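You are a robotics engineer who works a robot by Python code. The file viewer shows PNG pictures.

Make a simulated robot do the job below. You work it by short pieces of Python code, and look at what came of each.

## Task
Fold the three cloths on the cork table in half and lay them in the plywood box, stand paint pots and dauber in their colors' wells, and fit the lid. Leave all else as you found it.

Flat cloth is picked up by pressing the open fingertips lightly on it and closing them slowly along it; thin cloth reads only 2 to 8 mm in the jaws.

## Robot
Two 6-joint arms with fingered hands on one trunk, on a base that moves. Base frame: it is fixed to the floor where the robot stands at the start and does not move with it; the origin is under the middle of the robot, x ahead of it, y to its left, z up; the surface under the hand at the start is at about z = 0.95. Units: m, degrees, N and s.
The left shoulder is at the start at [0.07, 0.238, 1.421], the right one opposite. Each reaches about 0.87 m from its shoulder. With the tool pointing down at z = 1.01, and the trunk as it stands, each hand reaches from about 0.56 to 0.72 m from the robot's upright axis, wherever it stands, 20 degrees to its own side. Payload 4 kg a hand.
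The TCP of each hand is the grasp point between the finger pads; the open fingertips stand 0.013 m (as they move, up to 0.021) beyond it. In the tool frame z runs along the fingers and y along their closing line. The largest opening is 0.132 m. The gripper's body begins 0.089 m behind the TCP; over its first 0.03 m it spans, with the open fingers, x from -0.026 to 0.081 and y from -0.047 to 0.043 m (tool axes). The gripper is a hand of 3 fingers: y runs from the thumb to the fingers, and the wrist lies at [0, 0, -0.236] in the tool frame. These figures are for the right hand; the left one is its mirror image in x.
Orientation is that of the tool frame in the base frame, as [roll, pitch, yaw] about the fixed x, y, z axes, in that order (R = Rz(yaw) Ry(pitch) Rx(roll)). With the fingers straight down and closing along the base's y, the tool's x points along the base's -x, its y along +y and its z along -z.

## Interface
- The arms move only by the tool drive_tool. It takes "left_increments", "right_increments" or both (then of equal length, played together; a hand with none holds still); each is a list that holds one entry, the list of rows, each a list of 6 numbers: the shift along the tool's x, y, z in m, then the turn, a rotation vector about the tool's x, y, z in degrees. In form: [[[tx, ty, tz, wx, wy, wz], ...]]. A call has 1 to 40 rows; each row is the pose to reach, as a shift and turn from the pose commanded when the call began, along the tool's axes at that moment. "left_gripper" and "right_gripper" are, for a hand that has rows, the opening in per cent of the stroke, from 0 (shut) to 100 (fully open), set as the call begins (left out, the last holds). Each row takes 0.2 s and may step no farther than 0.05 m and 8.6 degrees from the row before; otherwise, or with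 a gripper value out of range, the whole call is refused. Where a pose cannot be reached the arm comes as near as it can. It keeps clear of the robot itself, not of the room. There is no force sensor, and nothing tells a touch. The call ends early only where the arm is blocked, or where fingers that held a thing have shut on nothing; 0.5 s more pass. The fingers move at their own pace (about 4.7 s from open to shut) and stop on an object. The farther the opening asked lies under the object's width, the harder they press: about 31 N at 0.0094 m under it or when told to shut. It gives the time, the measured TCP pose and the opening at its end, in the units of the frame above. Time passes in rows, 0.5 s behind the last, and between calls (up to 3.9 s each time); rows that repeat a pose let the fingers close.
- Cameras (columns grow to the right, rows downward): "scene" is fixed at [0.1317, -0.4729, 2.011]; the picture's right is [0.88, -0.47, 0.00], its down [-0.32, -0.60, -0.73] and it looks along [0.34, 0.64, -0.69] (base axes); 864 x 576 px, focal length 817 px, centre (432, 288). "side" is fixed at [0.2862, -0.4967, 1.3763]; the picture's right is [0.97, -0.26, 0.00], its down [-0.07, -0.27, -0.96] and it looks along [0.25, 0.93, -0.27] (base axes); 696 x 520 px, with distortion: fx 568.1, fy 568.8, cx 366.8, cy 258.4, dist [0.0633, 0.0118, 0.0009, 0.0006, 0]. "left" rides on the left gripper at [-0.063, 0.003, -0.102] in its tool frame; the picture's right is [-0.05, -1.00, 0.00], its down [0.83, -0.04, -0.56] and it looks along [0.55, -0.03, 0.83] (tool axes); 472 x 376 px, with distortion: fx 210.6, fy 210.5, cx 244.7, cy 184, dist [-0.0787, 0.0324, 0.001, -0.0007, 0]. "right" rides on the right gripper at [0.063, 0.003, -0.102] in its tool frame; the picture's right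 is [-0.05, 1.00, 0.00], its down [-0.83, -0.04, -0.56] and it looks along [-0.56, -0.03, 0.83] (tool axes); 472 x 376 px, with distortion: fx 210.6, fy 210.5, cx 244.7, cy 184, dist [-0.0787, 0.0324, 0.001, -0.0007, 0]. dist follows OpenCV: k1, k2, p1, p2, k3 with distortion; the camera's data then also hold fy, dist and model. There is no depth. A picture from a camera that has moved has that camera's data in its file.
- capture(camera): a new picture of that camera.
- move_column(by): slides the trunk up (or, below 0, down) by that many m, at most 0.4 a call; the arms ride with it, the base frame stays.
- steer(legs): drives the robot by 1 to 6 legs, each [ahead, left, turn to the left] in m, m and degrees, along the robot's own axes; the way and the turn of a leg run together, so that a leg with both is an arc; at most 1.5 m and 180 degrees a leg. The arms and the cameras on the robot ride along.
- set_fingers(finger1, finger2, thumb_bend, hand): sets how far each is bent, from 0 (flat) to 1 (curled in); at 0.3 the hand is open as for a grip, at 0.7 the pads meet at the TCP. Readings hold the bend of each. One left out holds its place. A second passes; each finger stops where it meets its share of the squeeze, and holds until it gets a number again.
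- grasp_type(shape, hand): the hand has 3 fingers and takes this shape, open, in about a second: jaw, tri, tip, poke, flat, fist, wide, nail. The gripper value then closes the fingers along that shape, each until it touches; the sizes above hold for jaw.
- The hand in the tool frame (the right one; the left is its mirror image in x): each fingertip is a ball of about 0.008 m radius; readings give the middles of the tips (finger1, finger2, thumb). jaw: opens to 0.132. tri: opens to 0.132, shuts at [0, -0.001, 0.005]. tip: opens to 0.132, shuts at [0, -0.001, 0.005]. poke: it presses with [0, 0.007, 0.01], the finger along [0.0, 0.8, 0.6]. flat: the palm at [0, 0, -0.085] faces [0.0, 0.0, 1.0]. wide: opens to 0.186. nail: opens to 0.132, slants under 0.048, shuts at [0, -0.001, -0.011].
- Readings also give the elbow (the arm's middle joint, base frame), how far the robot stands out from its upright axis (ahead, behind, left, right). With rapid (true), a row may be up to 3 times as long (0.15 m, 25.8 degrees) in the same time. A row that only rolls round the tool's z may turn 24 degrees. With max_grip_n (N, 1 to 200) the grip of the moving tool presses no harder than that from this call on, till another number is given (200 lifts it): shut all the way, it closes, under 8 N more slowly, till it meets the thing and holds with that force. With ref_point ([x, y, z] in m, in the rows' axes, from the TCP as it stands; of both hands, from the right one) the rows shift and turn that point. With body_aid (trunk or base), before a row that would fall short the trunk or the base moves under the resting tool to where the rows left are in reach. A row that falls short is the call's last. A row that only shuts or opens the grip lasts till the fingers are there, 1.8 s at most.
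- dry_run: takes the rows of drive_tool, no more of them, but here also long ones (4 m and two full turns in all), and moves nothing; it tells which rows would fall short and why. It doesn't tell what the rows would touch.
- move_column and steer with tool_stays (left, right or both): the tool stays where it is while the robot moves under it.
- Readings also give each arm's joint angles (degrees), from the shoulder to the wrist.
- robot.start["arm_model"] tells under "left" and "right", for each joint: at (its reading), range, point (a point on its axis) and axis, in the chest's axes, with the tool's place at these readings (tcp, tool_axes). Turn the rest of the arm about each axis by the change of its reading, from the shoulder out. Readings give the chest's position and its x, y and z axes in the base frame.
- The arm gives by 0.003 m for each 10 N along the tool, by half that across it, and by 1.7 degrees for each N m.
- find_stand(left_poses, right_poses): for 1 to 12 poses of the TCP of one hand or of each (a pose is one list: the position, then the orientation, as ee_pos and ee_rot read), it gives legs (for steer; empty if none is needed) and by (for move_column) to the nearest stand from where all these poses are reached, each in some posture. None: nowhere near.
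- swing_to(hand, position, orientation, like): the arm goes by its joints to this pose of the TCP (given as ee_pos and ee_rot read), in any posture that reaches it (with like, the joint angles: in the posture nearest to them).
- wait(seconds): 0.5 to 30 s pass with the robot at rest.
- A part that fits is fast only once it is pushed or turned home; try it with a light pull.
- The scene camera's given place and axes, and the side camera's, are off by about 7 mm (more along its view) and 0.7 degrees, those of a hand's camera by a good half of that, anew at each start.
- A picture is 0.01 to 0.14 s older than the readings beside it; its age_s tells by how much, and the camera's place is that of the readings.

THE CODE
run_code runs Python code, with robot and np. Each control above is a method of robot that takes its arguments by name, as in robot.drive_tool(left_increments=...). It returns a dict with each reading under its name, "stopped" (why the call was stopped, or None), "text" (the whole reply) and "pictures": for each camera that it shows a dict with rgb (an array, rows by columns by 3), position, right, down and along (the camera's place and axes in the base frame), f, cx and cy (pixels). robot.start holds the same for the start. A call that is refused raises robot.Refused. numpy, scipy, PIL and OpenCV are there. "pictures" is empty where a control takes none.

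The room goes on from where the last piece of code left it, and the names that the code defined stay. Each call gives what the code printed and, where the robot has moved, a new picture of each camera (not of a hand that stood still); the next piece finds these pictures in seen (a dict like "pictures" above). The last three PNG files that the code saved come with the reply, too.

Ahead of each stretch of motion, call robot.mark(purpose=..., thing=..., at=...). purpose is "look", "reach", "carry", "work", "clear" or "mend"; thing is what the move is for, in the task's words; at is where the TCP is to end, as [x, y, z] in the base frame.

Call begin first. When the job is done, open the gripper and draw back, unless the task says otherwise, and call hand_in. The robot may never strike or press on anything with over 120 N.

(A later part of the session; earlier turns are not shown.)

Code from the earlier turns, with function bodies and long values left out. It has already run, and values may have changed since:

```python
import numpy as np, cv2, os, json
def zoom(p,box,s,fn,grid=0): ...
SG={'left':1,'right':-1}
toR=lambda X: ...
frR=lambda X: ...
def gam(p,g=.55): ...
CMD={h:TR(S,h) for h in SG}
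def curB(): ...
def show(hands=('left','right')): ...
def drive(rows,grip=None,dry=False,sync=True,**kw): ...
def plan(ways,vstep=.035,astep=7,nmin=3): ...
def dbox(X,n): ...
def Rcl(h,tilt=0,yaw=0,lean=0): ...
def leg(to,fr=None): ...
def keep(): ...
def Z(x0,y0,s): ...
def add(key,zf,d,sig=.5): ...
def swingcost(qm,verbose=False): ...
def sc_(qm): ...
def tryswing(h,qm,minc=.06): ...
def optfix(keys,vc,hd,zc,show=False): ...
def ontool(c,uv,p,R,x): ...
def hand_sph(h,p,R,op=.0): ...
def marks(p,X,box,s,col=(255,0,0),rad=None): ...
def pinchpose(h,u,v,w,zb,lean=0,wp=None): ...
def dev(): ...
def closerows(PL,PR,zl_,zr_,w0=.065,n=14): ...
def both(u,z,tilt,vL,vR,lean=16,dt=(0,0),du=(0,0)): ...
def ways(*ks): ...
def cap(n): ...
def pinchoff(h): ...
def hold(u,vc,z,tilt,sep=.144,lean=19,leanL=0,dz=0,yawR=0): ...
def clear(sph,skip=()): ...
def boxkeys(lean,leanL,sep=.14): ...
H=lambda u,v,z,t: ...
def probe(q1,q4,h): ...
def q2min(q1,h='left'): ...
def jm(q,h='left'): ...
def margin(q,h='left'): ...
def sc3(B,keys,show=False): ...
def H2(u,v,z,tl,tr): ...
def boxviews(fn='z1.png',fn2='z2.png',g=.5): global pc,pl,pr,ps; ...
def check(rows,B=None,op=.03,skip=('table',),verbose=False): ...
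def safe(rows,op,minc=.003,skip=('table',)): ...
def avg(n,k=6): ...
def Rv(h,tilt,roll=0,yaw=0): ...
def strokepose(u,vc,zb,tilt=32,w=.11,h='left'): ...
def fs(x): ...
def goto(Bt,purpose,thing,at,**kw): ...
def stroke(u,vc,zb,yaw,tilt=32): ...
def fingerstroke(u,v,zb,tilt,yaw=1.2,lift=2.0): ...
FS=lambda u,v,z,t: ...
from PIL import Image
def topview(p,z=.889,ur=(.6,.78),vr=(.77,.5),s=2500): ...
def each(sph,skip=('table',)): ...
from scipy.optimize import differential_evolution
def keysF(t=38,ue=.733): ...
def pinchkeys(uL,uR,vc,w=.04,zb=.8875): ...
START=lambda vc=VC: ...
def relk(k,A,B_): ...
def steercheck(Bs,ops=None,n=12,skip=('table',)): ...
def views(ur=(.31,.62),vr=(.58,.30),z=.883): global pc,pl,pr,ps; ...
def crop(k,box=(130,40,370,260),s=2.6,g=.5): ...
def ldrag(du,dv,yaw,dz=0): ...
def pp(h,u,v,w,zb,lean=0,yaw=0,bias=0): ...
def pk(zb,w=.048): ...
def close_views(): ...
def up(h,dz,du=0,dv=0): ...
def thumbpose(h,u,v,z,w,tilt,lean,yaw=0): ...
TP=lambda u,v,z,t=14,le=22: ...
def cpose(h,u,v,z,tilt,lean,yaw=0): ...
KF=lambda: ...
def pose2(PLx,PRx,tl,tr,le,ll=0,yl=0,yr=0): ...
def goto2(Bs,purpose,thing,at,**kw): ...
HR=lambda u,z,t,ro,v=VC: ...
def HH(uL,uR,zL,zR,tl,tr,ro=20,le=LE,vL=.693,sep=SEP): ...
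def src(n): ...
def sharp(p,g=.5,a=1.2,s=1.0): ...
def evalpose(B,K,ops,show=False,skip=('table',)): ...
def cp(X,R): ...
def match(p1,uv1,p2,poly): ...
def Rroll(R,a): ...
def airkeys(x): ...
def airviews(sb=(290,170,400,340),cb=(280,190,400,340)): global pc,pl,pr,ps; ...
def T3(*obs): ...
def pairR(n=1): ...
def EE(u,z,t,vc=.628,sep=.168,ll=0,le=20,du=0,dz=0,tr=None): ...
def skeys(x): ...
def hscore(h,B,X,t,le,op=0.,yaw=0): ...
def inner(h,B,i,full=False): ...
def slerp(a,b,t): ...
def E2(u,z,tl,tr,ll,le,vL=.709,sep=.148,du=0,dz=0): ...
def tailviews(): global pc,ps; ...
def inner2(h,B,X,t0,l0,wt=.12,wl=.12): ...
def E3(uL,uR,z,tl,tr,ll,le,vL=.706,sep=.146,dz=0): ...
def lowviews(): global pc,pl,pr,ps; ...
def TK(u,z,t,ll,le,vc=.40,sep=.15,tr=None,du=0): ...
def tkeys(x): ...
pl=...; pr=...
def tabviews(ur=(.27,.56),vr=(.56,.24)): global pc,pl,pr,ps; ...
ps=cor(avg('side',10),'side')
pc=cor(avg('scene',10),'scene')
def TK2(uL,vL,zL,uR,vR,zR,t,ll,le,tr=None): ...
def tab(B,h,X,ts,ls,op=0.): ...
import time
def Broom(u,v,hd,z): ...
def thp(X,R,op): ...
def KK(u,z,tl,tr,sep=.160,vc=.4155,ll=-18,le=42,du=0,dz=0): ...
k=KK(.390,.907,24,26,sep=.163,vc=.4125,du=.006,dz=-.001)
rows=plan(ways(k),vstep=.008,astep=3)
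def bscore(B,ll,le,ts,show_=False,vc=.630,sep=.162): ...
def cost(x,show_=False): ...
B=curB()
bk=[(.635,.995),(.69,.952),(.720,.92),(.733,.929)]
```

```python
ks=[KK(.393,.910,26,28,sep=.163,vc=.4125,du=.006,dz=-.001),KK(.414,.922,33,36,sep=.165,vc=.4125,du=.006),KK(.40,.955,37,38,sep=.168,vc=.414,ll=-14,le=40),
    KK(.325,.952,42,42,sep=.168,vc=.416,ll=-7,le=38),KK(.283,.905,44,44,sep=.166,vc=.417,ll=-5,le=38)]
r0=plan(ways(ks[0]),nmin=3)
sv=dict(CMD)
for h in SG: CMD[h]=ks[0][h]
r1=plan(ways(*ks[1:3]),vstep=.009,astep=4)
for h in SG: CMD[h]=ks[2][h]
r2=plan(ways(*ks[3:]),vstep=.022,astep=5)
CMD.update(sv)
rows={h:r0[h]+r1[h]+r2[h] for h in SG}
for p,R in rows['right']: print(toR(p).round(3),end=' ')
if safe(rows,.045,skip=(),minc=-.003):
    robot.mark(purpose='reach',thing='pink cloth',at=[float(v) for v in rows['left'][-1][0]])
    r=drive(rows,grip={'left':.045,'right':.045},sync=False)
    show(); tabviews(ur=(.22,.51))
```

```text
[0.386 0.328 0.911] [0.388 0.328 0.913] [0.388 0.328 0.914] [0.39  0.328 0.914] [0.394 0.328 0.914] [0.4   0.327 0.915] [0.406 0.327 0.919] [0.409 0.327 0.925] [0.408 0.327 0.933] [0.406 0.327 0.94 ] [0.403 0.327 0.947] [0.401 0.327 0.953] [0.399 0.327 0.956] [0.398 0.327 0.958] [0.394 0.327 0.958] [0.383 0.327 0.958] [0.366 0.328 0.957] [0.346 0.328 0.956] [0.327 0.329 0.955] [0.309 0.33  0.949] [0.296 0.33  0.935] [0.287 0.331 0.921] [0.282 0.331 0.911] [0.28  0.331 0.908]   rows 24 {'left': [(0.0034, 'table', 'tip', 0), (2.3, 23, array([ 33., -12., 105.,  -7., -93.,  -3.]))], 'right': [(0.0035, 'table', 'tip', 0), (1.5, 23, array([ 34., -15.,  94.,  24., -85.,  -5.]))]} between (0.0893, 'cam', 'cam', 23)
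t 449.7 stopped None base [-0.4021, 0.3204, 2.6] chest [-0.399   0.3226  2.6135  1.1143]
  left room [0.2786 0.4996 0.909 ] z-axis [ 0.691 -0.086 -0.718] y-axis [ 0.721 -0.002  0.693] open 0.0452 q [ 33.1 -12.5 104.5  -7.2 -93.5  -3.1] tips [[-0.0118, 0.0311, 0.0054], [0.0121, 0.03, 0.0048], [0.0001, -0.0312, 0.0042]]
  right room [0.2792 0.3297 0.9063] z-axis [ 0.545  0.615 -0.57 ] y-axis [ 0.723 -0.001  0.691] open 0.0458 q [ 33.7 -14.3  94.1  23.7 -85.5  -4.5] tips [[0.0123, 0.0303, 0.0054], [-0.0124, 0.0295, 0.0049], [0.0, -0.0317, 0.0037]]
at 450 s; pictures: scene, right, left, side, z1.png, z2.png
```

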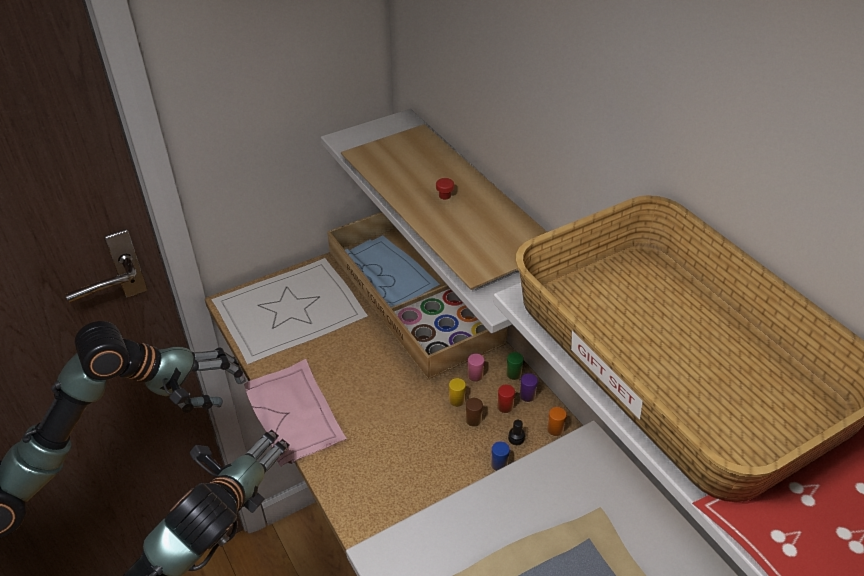

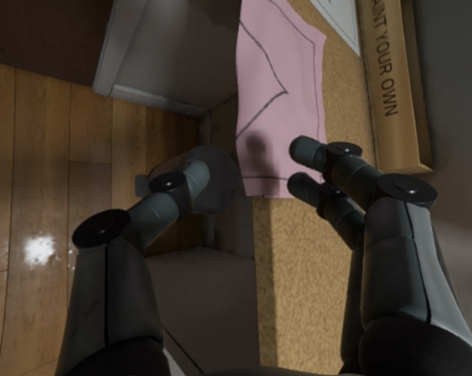

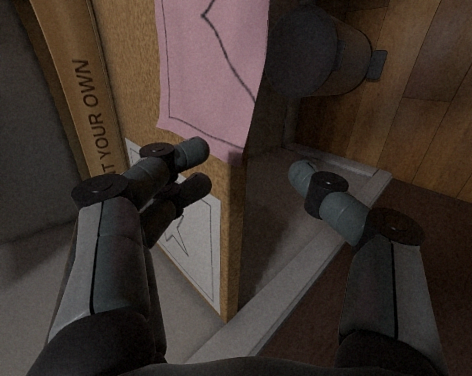

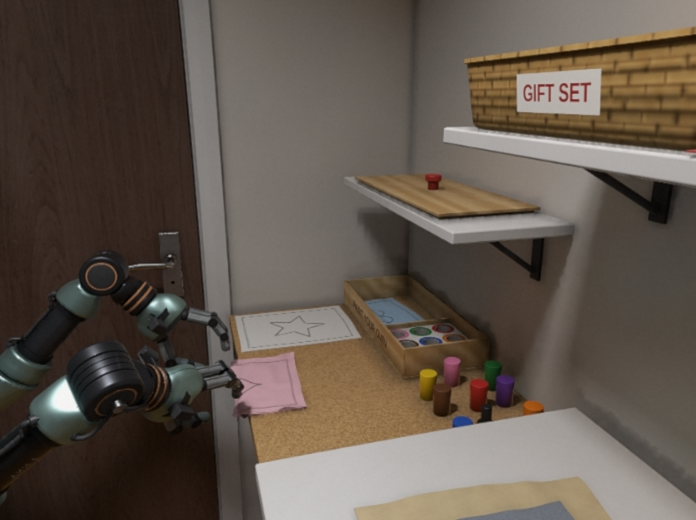

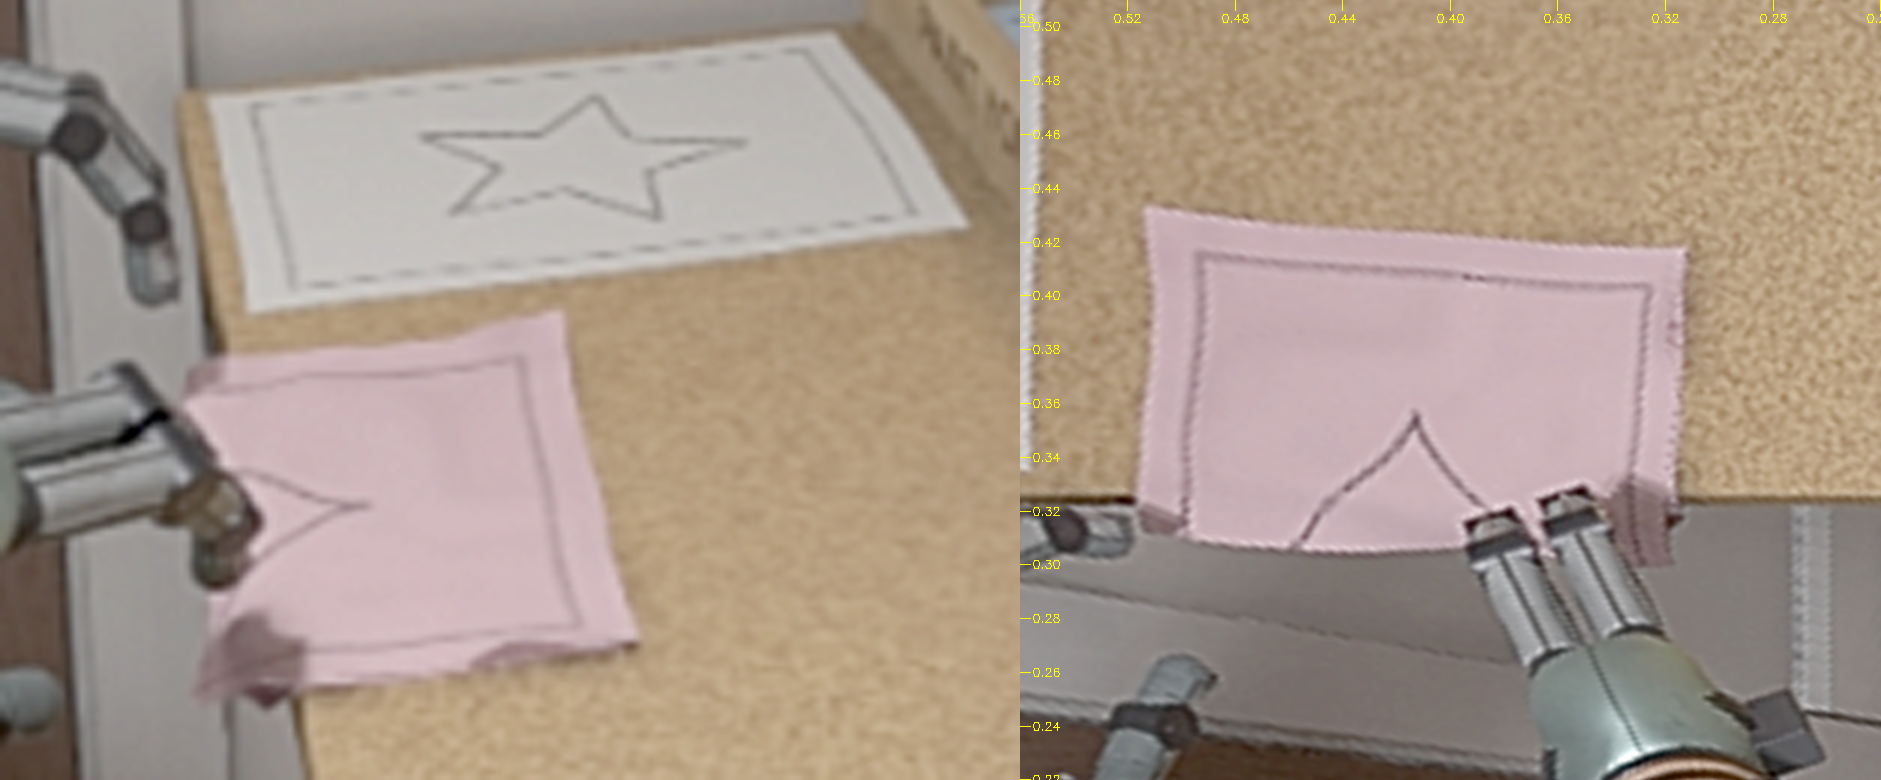

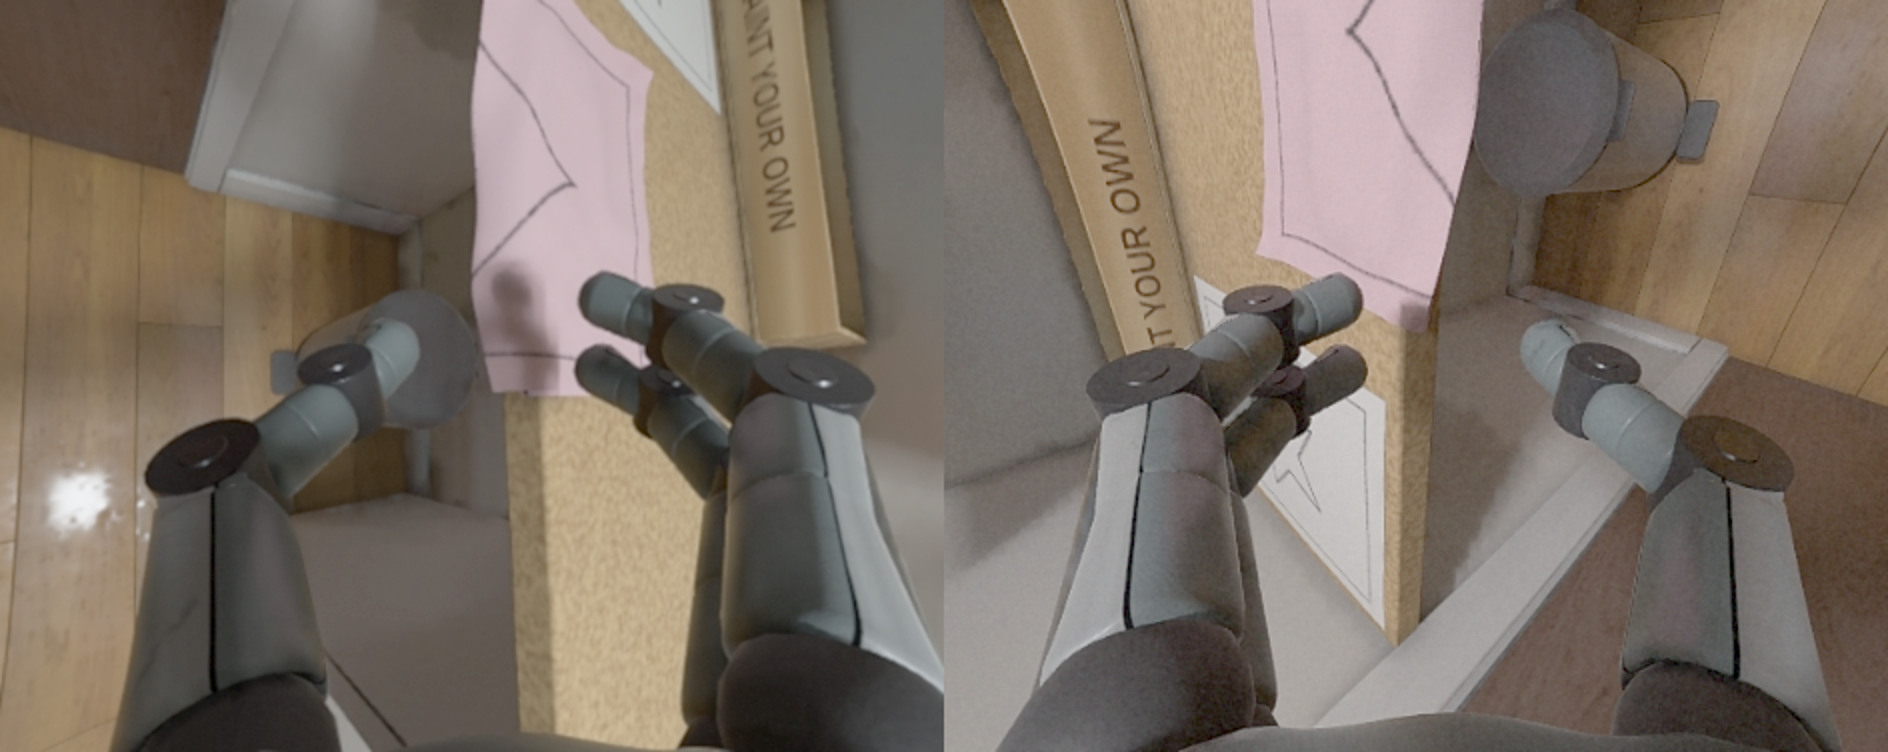

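```python
zoom(sharp(ps,.55,.7),(220,345,270,430),11,'z1.png',5)
zoom(sharp(pc,.55,.7),(235,370,310,480),9,'z2.png',5)
a=np.array(Image.open('z1.png')); b=np.array(Image.open('z2.png')); hh=min(len(a),len(b)); Image.fromarray(np.hstack([a[:hh],b[:hh]])).save('z1.png')
zoom(gam(pl,.5),(170,60,310,200),7,'z2.png',10); zoom(gam(pr,.55),(190,90,330,230),7,'z3.png',10)
```

```text
at 450 s; pictures: z1.png, z2.png, z3.png
```

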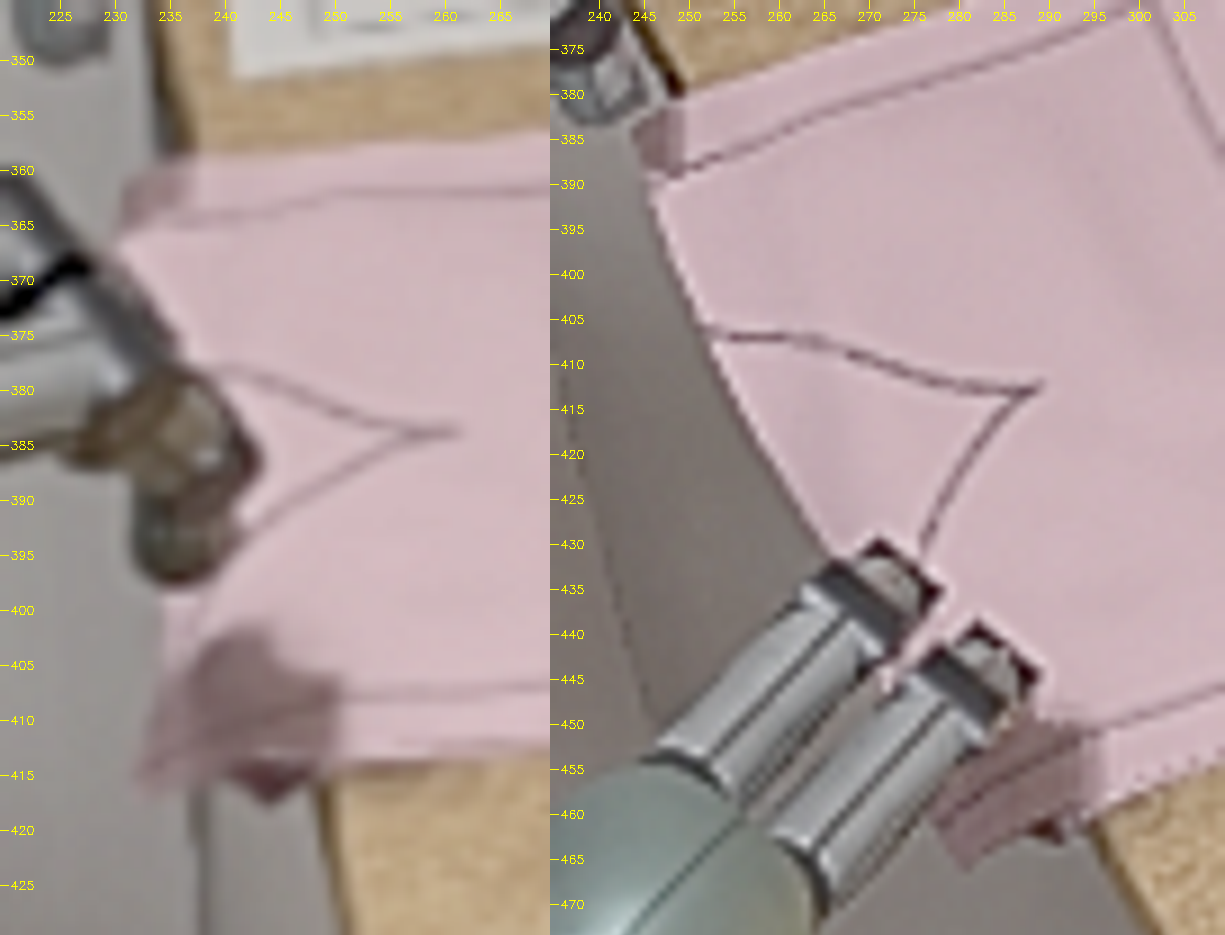

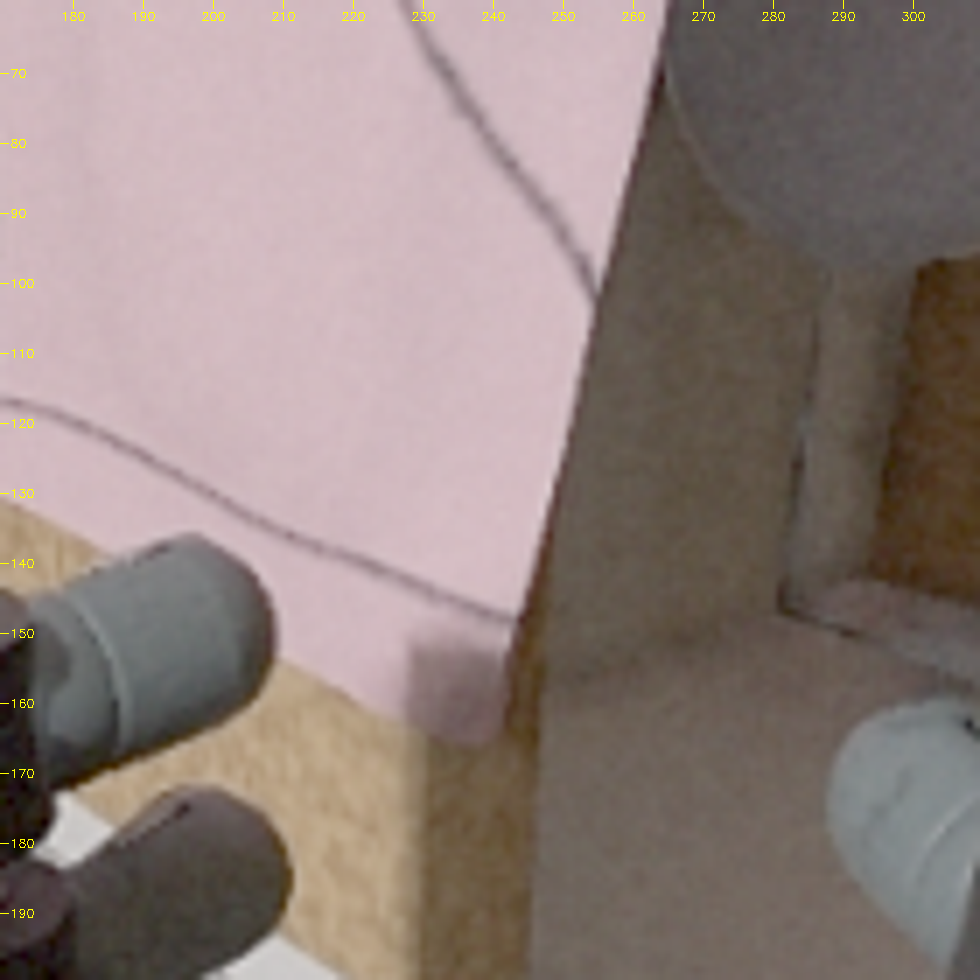

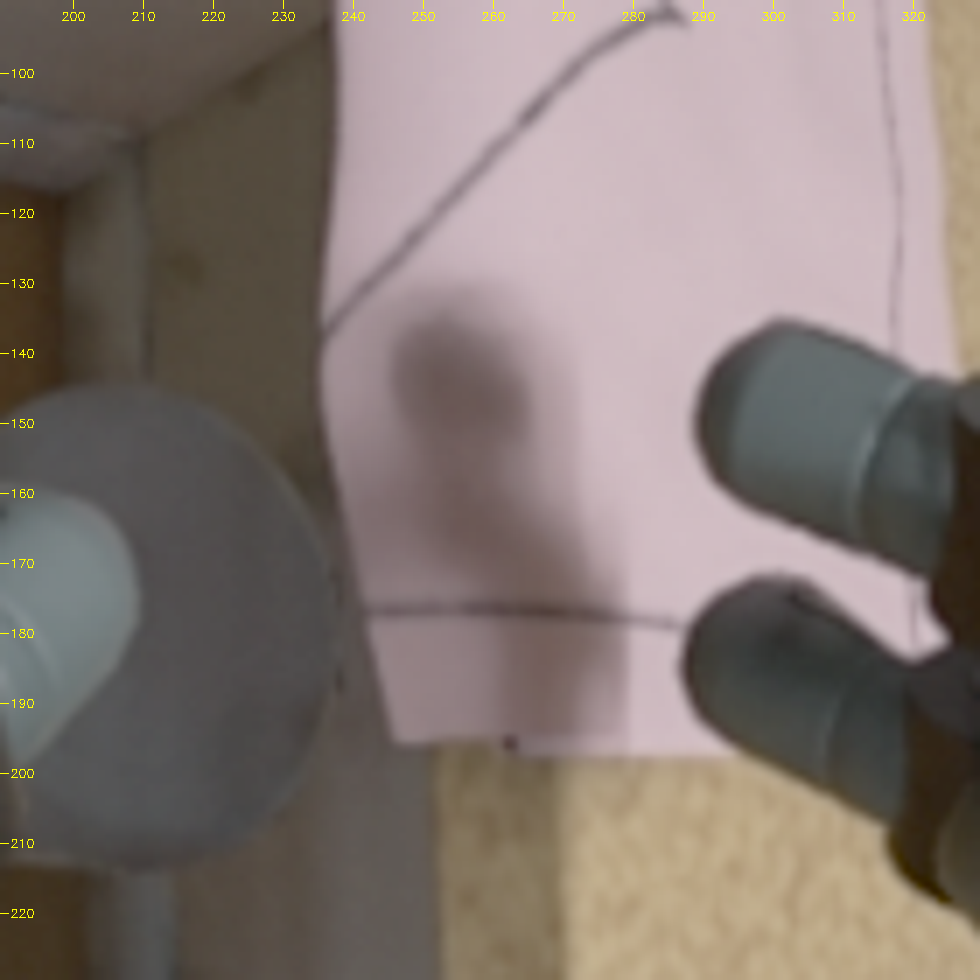

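```python
print('R end',T3((pr,(246,195.8)),(ps,(232.6,417)),(pc,(280.7,466))))
print('R border',T3((pr,(242,177)),(pc,(277.5,461))))
print('R heart',T3((pr,(236,138.5)),(ps,(235,403))))
print('L end',T3((pl,(239,165.5)),(ps,(231.3,361)),(pc,(243.5,384))))
print('L border',T3((pl,(243.3,148.5)),(pc,(245.7,390))))
print('L heart',T3((pl,(255,103)),(pc,(251.7,406.3))))
```

```text
R end (array([0.3003, 0.3185, 0.8824]), np.float64(2.1))
R border (array([0.3005, 0.3327, 0.8773]), np.float64(0.7))
R heart (array([0.3042, 0.3649, 0.876 ]), np.float64(7.4))
L end (array([0.3122, 0.5132, 0.8845]), np.float64(2.8))
L border (array([0.3106, 0.5   , 0.8803]), np.float64(0.9))
L heart (array([0.3076, 0.4666, 0.8734]), np.float64(0.1))
at 450 s; pictures: none, as the robot has not moved
```

```python
def fip(X,R,op): return frR(np.array(X,float))-R@np.array([0,(op/2+.008),.005]),R
op=.045; RL=Rcl('left',44,0,-2); RRt=Rcl('right',44,0,36); vL,vR=.496,.335
pl_=[(.312,.922),(.325,.913),(.338,.903),(.345,.895),(.346,.8905),(.346,.8885),(.3445,.8885),(.341,.8885),(.337,.8885),(.3335,.8885),(.332,.8885),(.332,.891),(.332,.895)]
L=[fip([u,vL,z],RL,op) for u,z in pl_]
L[0]=(L[0][0]*.5+CMD['left'][0]*.5+0,slerp(CMD['left'][1],RL,.4)) if False else L[0]
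kr=plan({'right':[thp([.285,vR,.866],RRt,op),thp([.308,vR,.861],RRt,op)]},nmin=len(L),vstep=.05)['right']
print(len(kr),len(L))
rows={'left':L,'right':kr[:len(L)]}
check(rows,op=op,skip=(),verbose=False)
if safe(rows,op):
    robot.mark(purpose='reach',thing='pink cloth',at=[float(v) for v in rows['left'][-1][0]])
    r=drive(rows,sync=False)
    show(); dev(); tabviews(ur=(.22,.51))
```

```text
13 13
  rows 13 {'left': [(-0.0026, 'table', 'tip', 5), (-0.4, 0, array([ 33., -15., 102., -13., -91.,  -3.]))], 'right': [(0.0049, 'table', 'tip', 12), (1.6, 2, array([ 34., -15.,  92.,  23., -84.,  -5.]))]} between (0.0753, 'cam', 'cam', 12)
  rows 13 {'left': [(0.1427, 'door', 'sh', 0), (-0.4, 0, array([ 33., -15., 102., -13., -91.,  -3.]))], 'right': [(0.1147, 'white', 'wrist', 12), (1.6, 2, array([ 34., -15.,  92.,  23., -84.,  -5.]))]} between (0.0753, 'cam', 'cam', 12)
DRY left hand would fall short: row 1 (row 1: the arm would meet the robot's body; short by 0.005 m and 2.0 degrees; another posture of the arm reaches the last pose; with body_aid the robot looks for a place from which the rows are in reach)
left fingertips at the last pose, as now bent (base frame): [[0.311, 0.497, 0.896], [0.309, 0.521, 0.895], [0.265, 0.507, 0.853]]
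right fingertips at the last pose, as now bent (base frame): [[0.333, 0.358, 0.908], [0.343, 0.339, 0.897], [0.292, 0.346, 0.86]]
at 450 s; pictures: scene, side
```

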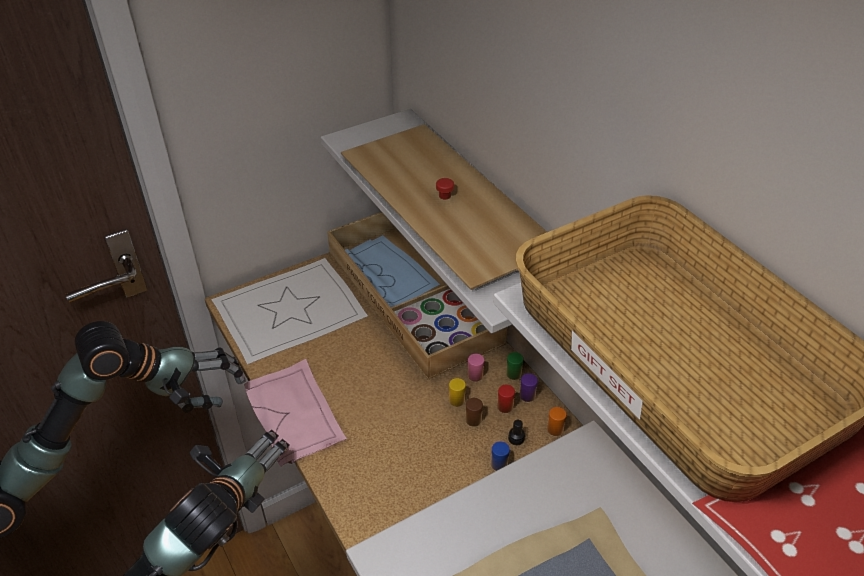

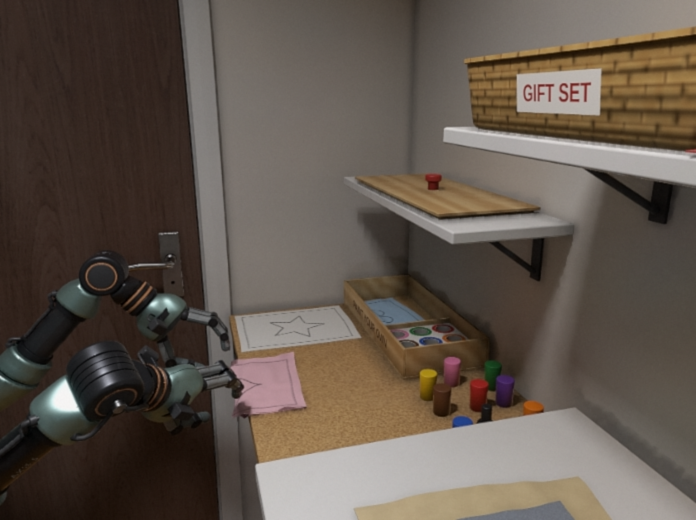

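```python
RL=Rcl('left',44,0,-3)
L=[fip([u,vL+dv,z],Rcl('left',44,0,l_),op) for (u,z),l_,dv in zip(pl_,[-5,-4.5,-3.5]+[-3]*10,[.002,.001]+[0]*11)]
rows={'left':L,'right':kr}
if safe(rows,op):
    robot.mark(purpose='reach',thing='pink cloth',at=[float(v) for v in rows['left'][-1][0]])
    r=drive(rows,sync=False)
    show(); dev(); tabviews(ur=(.22,.51))
```

```text
rows 13 {'left': [(0.1427, 'door', 'sh', 0), (1.8, 10, array([ 33., -13.,  96.,  -9., -85.,  -2.]))], 'right': [(0.1147, 'white', 'wrist', 12), (1.6, 2, array([ 34., -15.,  92.,  23., -84.,  -5.]))]} between (0.0772, 'cam', 'cam', 12)
t 452.6 stopped None base [-0.4022, 0.3204, 2.6] chest [-0.3987  0.3226  2.6135  1.1143]
  left room [0.3053 0.4953 0.8771] z-axis [ 0.692 -0.051 -0.72 ] y-axis [0.721 0.    0.693] open 0.0445 q [ 33.3 -13.1  96.7  -9.8 -85.8  -1.9] tips [[-0.0118, 0.0311, 0.0054], [0.0116, 0.0298, 0.0055], [0.0001, -0.0312, 0.0042]]
  right room [0.3275 0.3314 0.8845] z-axis [ 0.561  0.589 -0.582] y-axis [ 0.72  -0.     0.694] open 0.0458 q [ 39.5 -12.7  80.2  23.9 -77.2  -6.5] tips [[0.0123, 0.0303, 0.0054], [-0.0124, 0.0295, 0.0049], [0.0, -0.0317, 0.0037]]
   left meas-cmd mm [-1.3 -0.9 -0.3] deg [0.1 0.1 0.1] tips [[0.3311, 0.4833, 0.8952], [0.331, 0.5067, 0.8934], [0.2857, 0.4952, 0.8525]]
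   right meas-cmd mm [-0.9 -1.3 -0.7] deg [0.1 0.1 0. ] tips [[0.3473, 0.3445, 0.9076], [0.3565, 0.3242, 0.8969], [0.3067, 0.3336, 0.8604]]
at 453 s; pictures: scene, right, left, side, z1.png, z2.png
```

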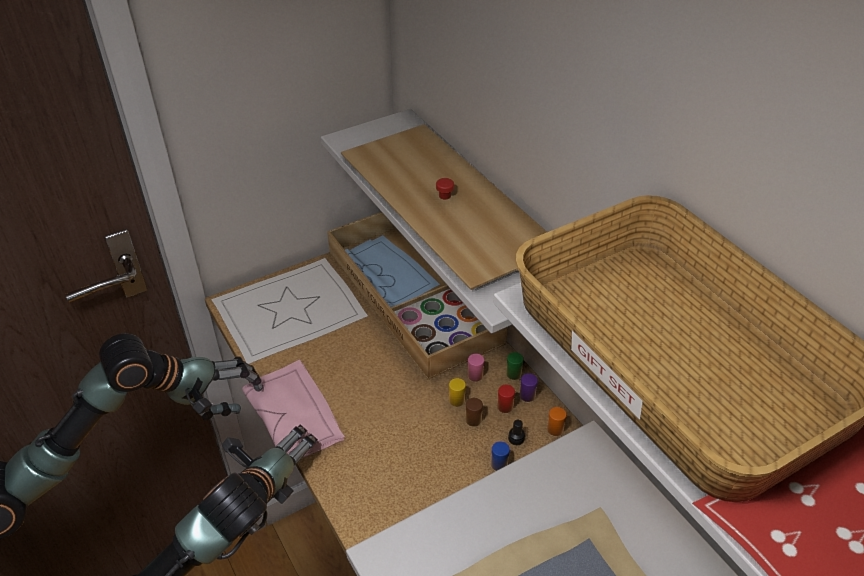

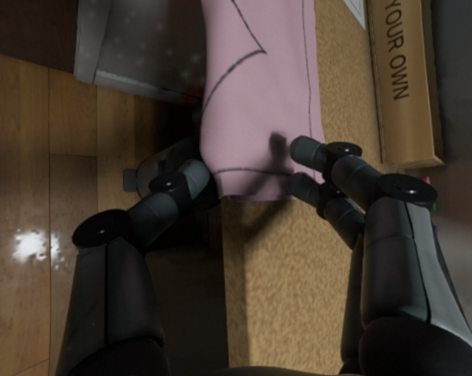

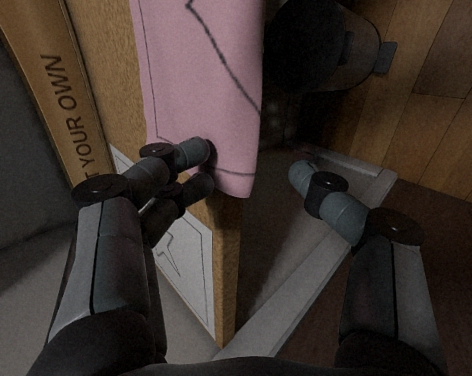

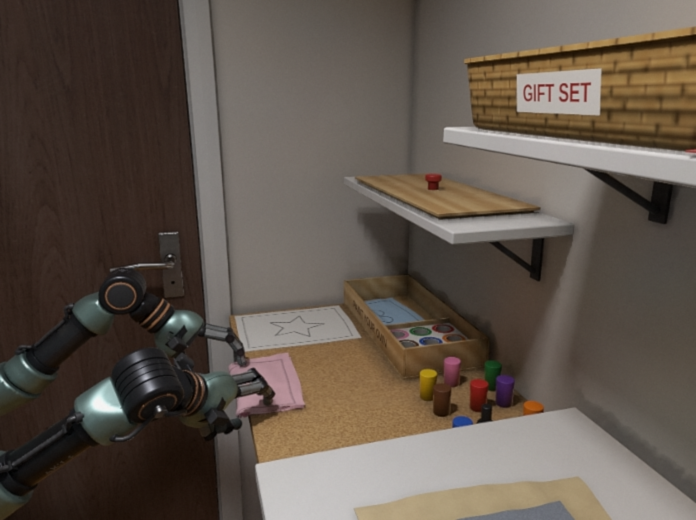

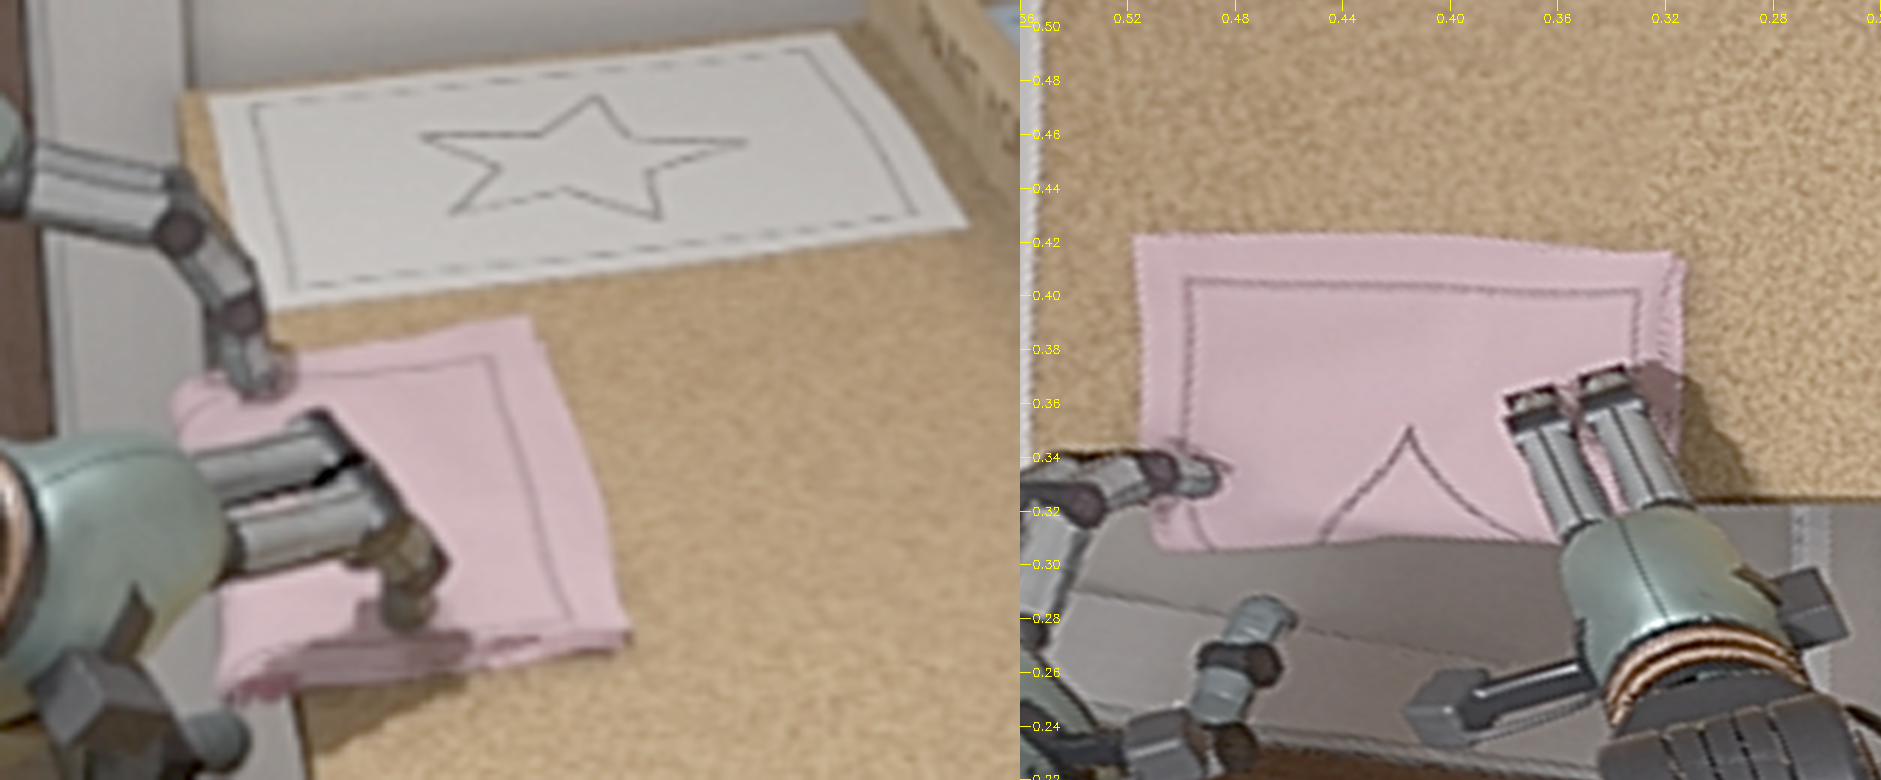

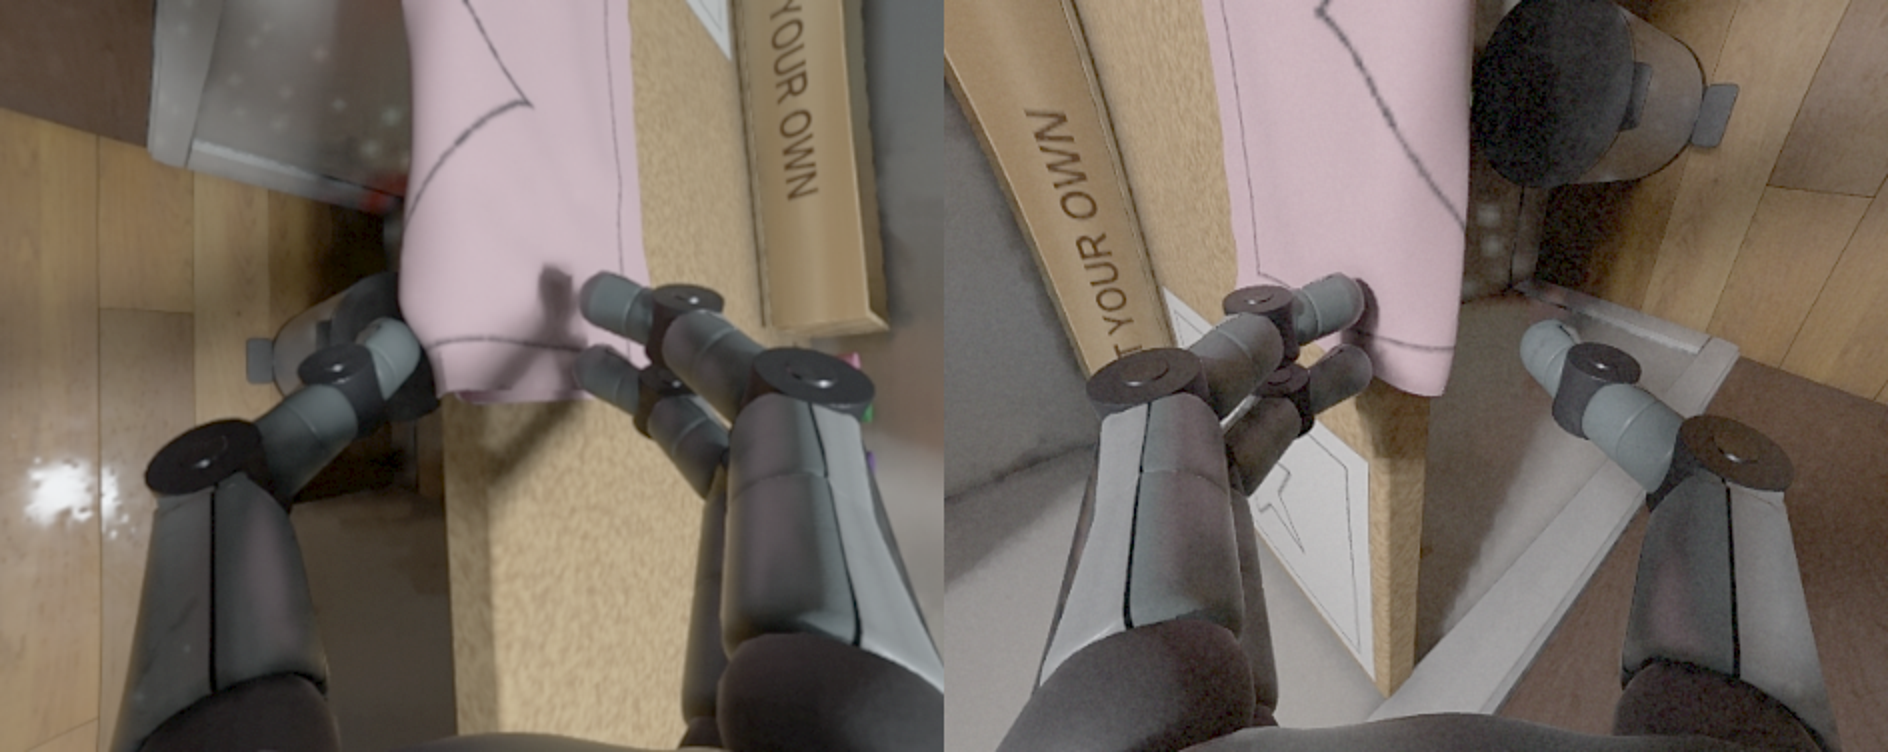

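```python
zoom(sharp(ps,.55,.7),(220,345,270,435),10,'z1.png',5)
zoom(sharp(pc,.55,.7),(235,370,310,480),8.2,'z2.png',5)
a=np.array(Image.open('z1.png')); b=np.array(Image.open('z2.png')); hh=min(len(a),len(b)); Image.fromarray(np.hstack([a[:hh],b[:hh]])).save('z1.png')
zoom(gam(pl,.5),(180,80,320,220),7,'z2.png',10); zoom(gam(pr,.5),(160,90,300,230),7,'z3.png',10)
```

```text
at 453 s; pictures: z1.png, z2.png, z3.png
```

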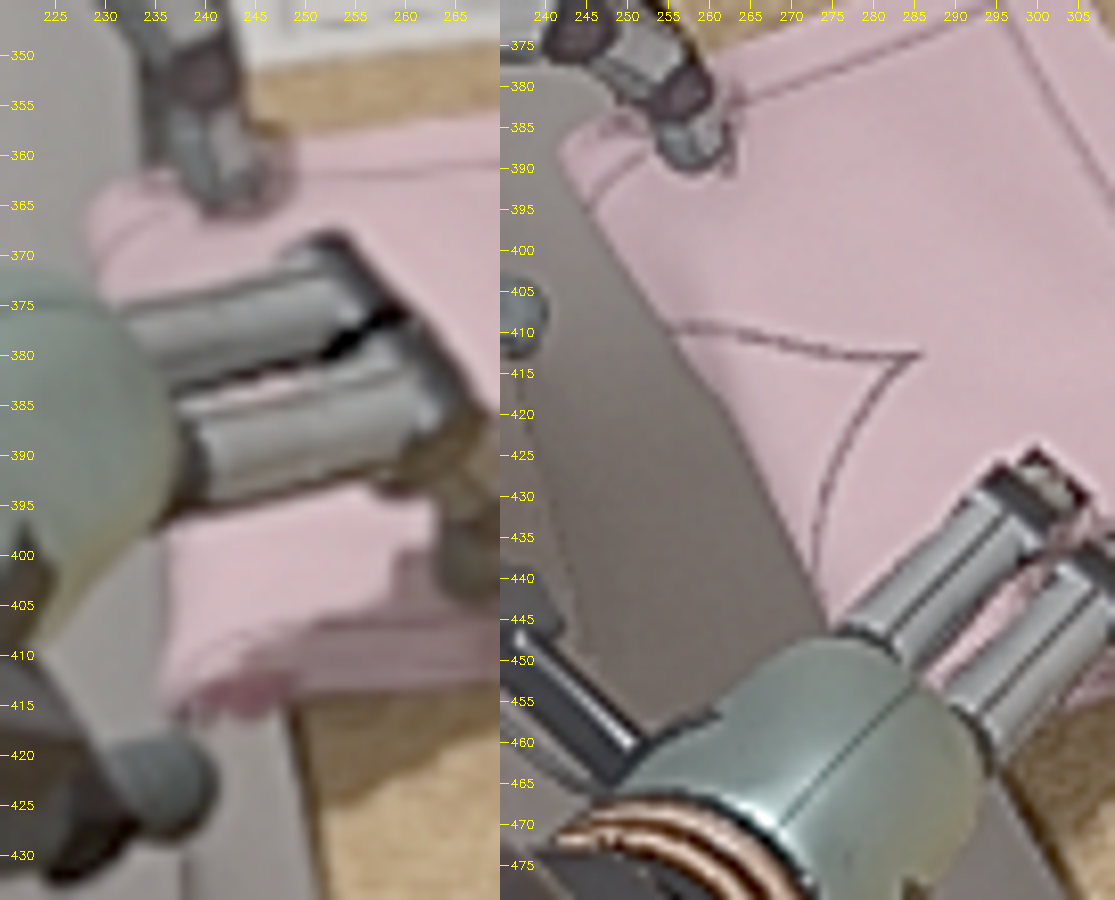

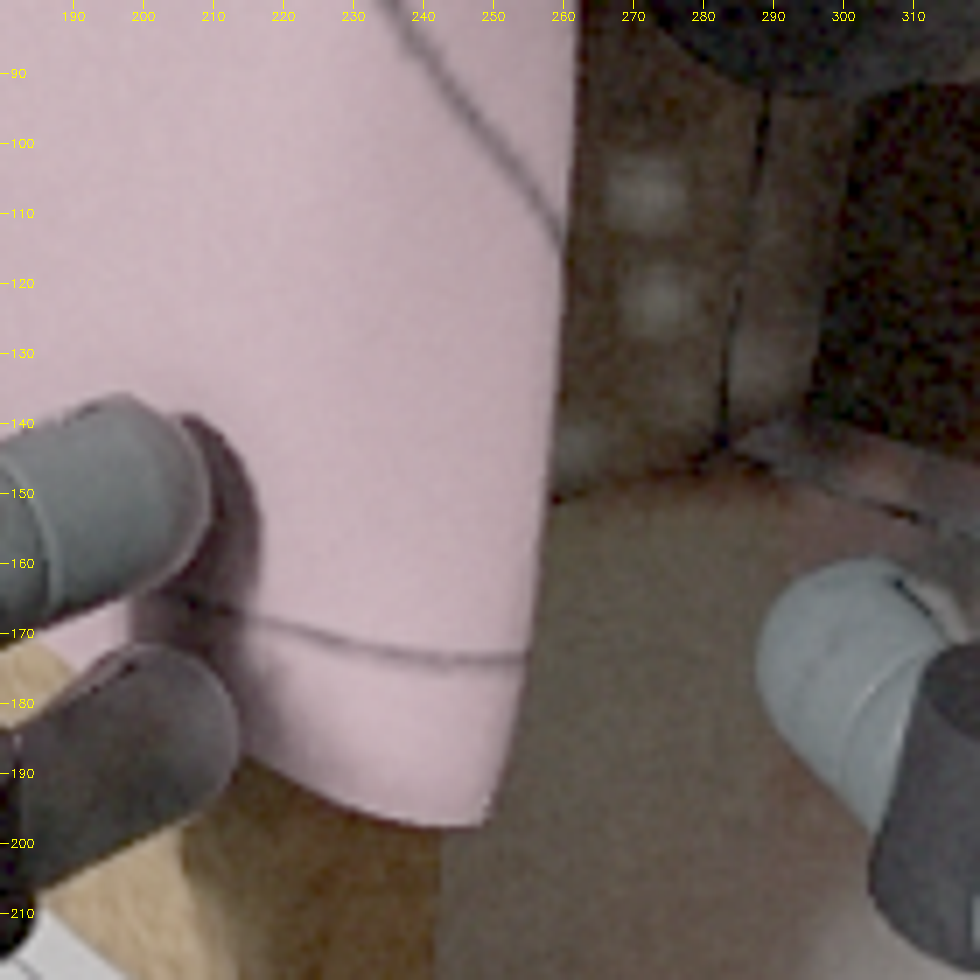

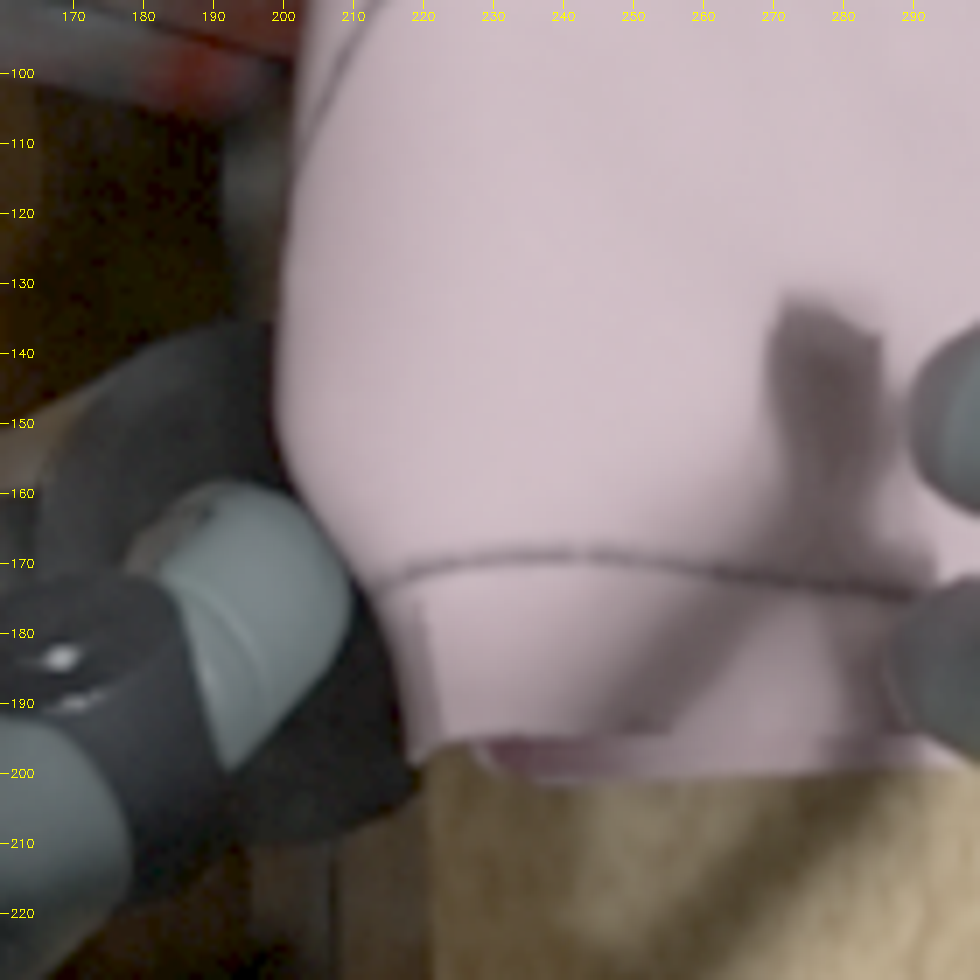

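```python
vL,vR=.494,.336
rows={'left':[thp([u,vL,z],RL,op) for u,z in [(.288,.8565),(.296,.8575),(.306,.857),(.313,.859)]],
      'right':[thp([u,vR,z],RRt,op) for u,z in [(.3085,.8595),(.310,.859),(.3115,.859),(.3125,.8595)]]}
if safe(rows,op):
    robot.mark(purpose='reach',thing='pink cloth',at=[float(v) for v in rows['left'][-1][0]])
    r=drive(rows,sync=False)
    n=9; rows={}
    for h,R,v,u0,z0 in (('left',RL,vL,.313,.859),('right',RRt,vR,.3125,.8595)):
        rr=[]
        for i in range(n):
            o=max(0,.045-.0056*(i+1)); f=(i+1)/n
            rr.append(thp([np.interp(f,[0,.3,.6,1],[u0,.3145,.3145,.3125]),v,np.interp(f,[0,.5,.9,1],[z0,.8755,.8865,.887])],R,o))
        rows[h]=rr+[rr[-1]]*2
    if safe(rows,.02):
        r=drive(rows,grip={'left':0,'right':0},sync=False)
        show(); dev(); tabviews(ur=(.22,.51))
```

```text
rows 4 {'left': [(0.1427, 'door', 'sh', 0), (1.7, 0, array([ 34., -13.,  96., -10., -86.,  -2.]))], 'right': [(0.1115, 'white', 'wrist', 3), (4.8, 0, array([ 39., -13.,  80.,  24., -77.,  -7.]))]} between (0.0727, 'cam', 'cam', 1)
  rows 11 {'left': [(0.1426, 'door', 'sh', 0), (2.8, 8, array([ 37., -13.,  95., -10., -87.,  -1.]))], 'right': [(0.113, 'white', 'wrist', 0), (3.7, 10, array([ 38., -14.,  84.,  22., -80.,  -6.]))]} between (0.0729, 'cam', 'cam', 1)
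t 456.5 stopped None base [-0.4021, 0.3204, 2.6] chest [-0.399   0.3227  2.6135  1.1143]
  left room [0.3146 0.4932 0.8964] z-axis [ 0.692 -0.051 -0.72 ] y-axis [0.721 0.    0.693] open 0.0 q [ 36.7 -13.1  94.7  -9.9 -87.3  -1.4] tips [[-0.0117, 0.0078, 0.0067], [0.0119, 0.007, 0.0062], [-0.0003, -0.0061, 0.0055]]
  right room [0.3156 0.3325 0.8959] z-axis [ 0.561  0.589 -0.582] y-axis [ 0.72  -0.     0.694] open 0.0 q [ 38.4 -13.6  84.2  22.7 -79.9  -5.5] tips [[0.0122, 0.0036, 0.0061], [-0.0121, 0.0051, 0.0061], [0.0005, -0.0087, 0.0065]]
   left meas-cmd mm [-1.6 -1.1  0.3] deg [0.1 0.1 0.1] tips [[0.3245, 0.4811, 0.8974], [0.3244, 0.5047, 0.8964], [0.314, 0.4926, 0.8882]]
   right meas-cmd mm [-1.1 -1.2  0.3] deg [0.1 0.1 0. ] tips [[0.3166, 0.3459, 0.9], [0.3276, 0.3263, 0.8908], [0.3128, 0.3367, 0.8863]]
at 458 s; pictures: scene, right, left, side, z1.png, z2.png
```

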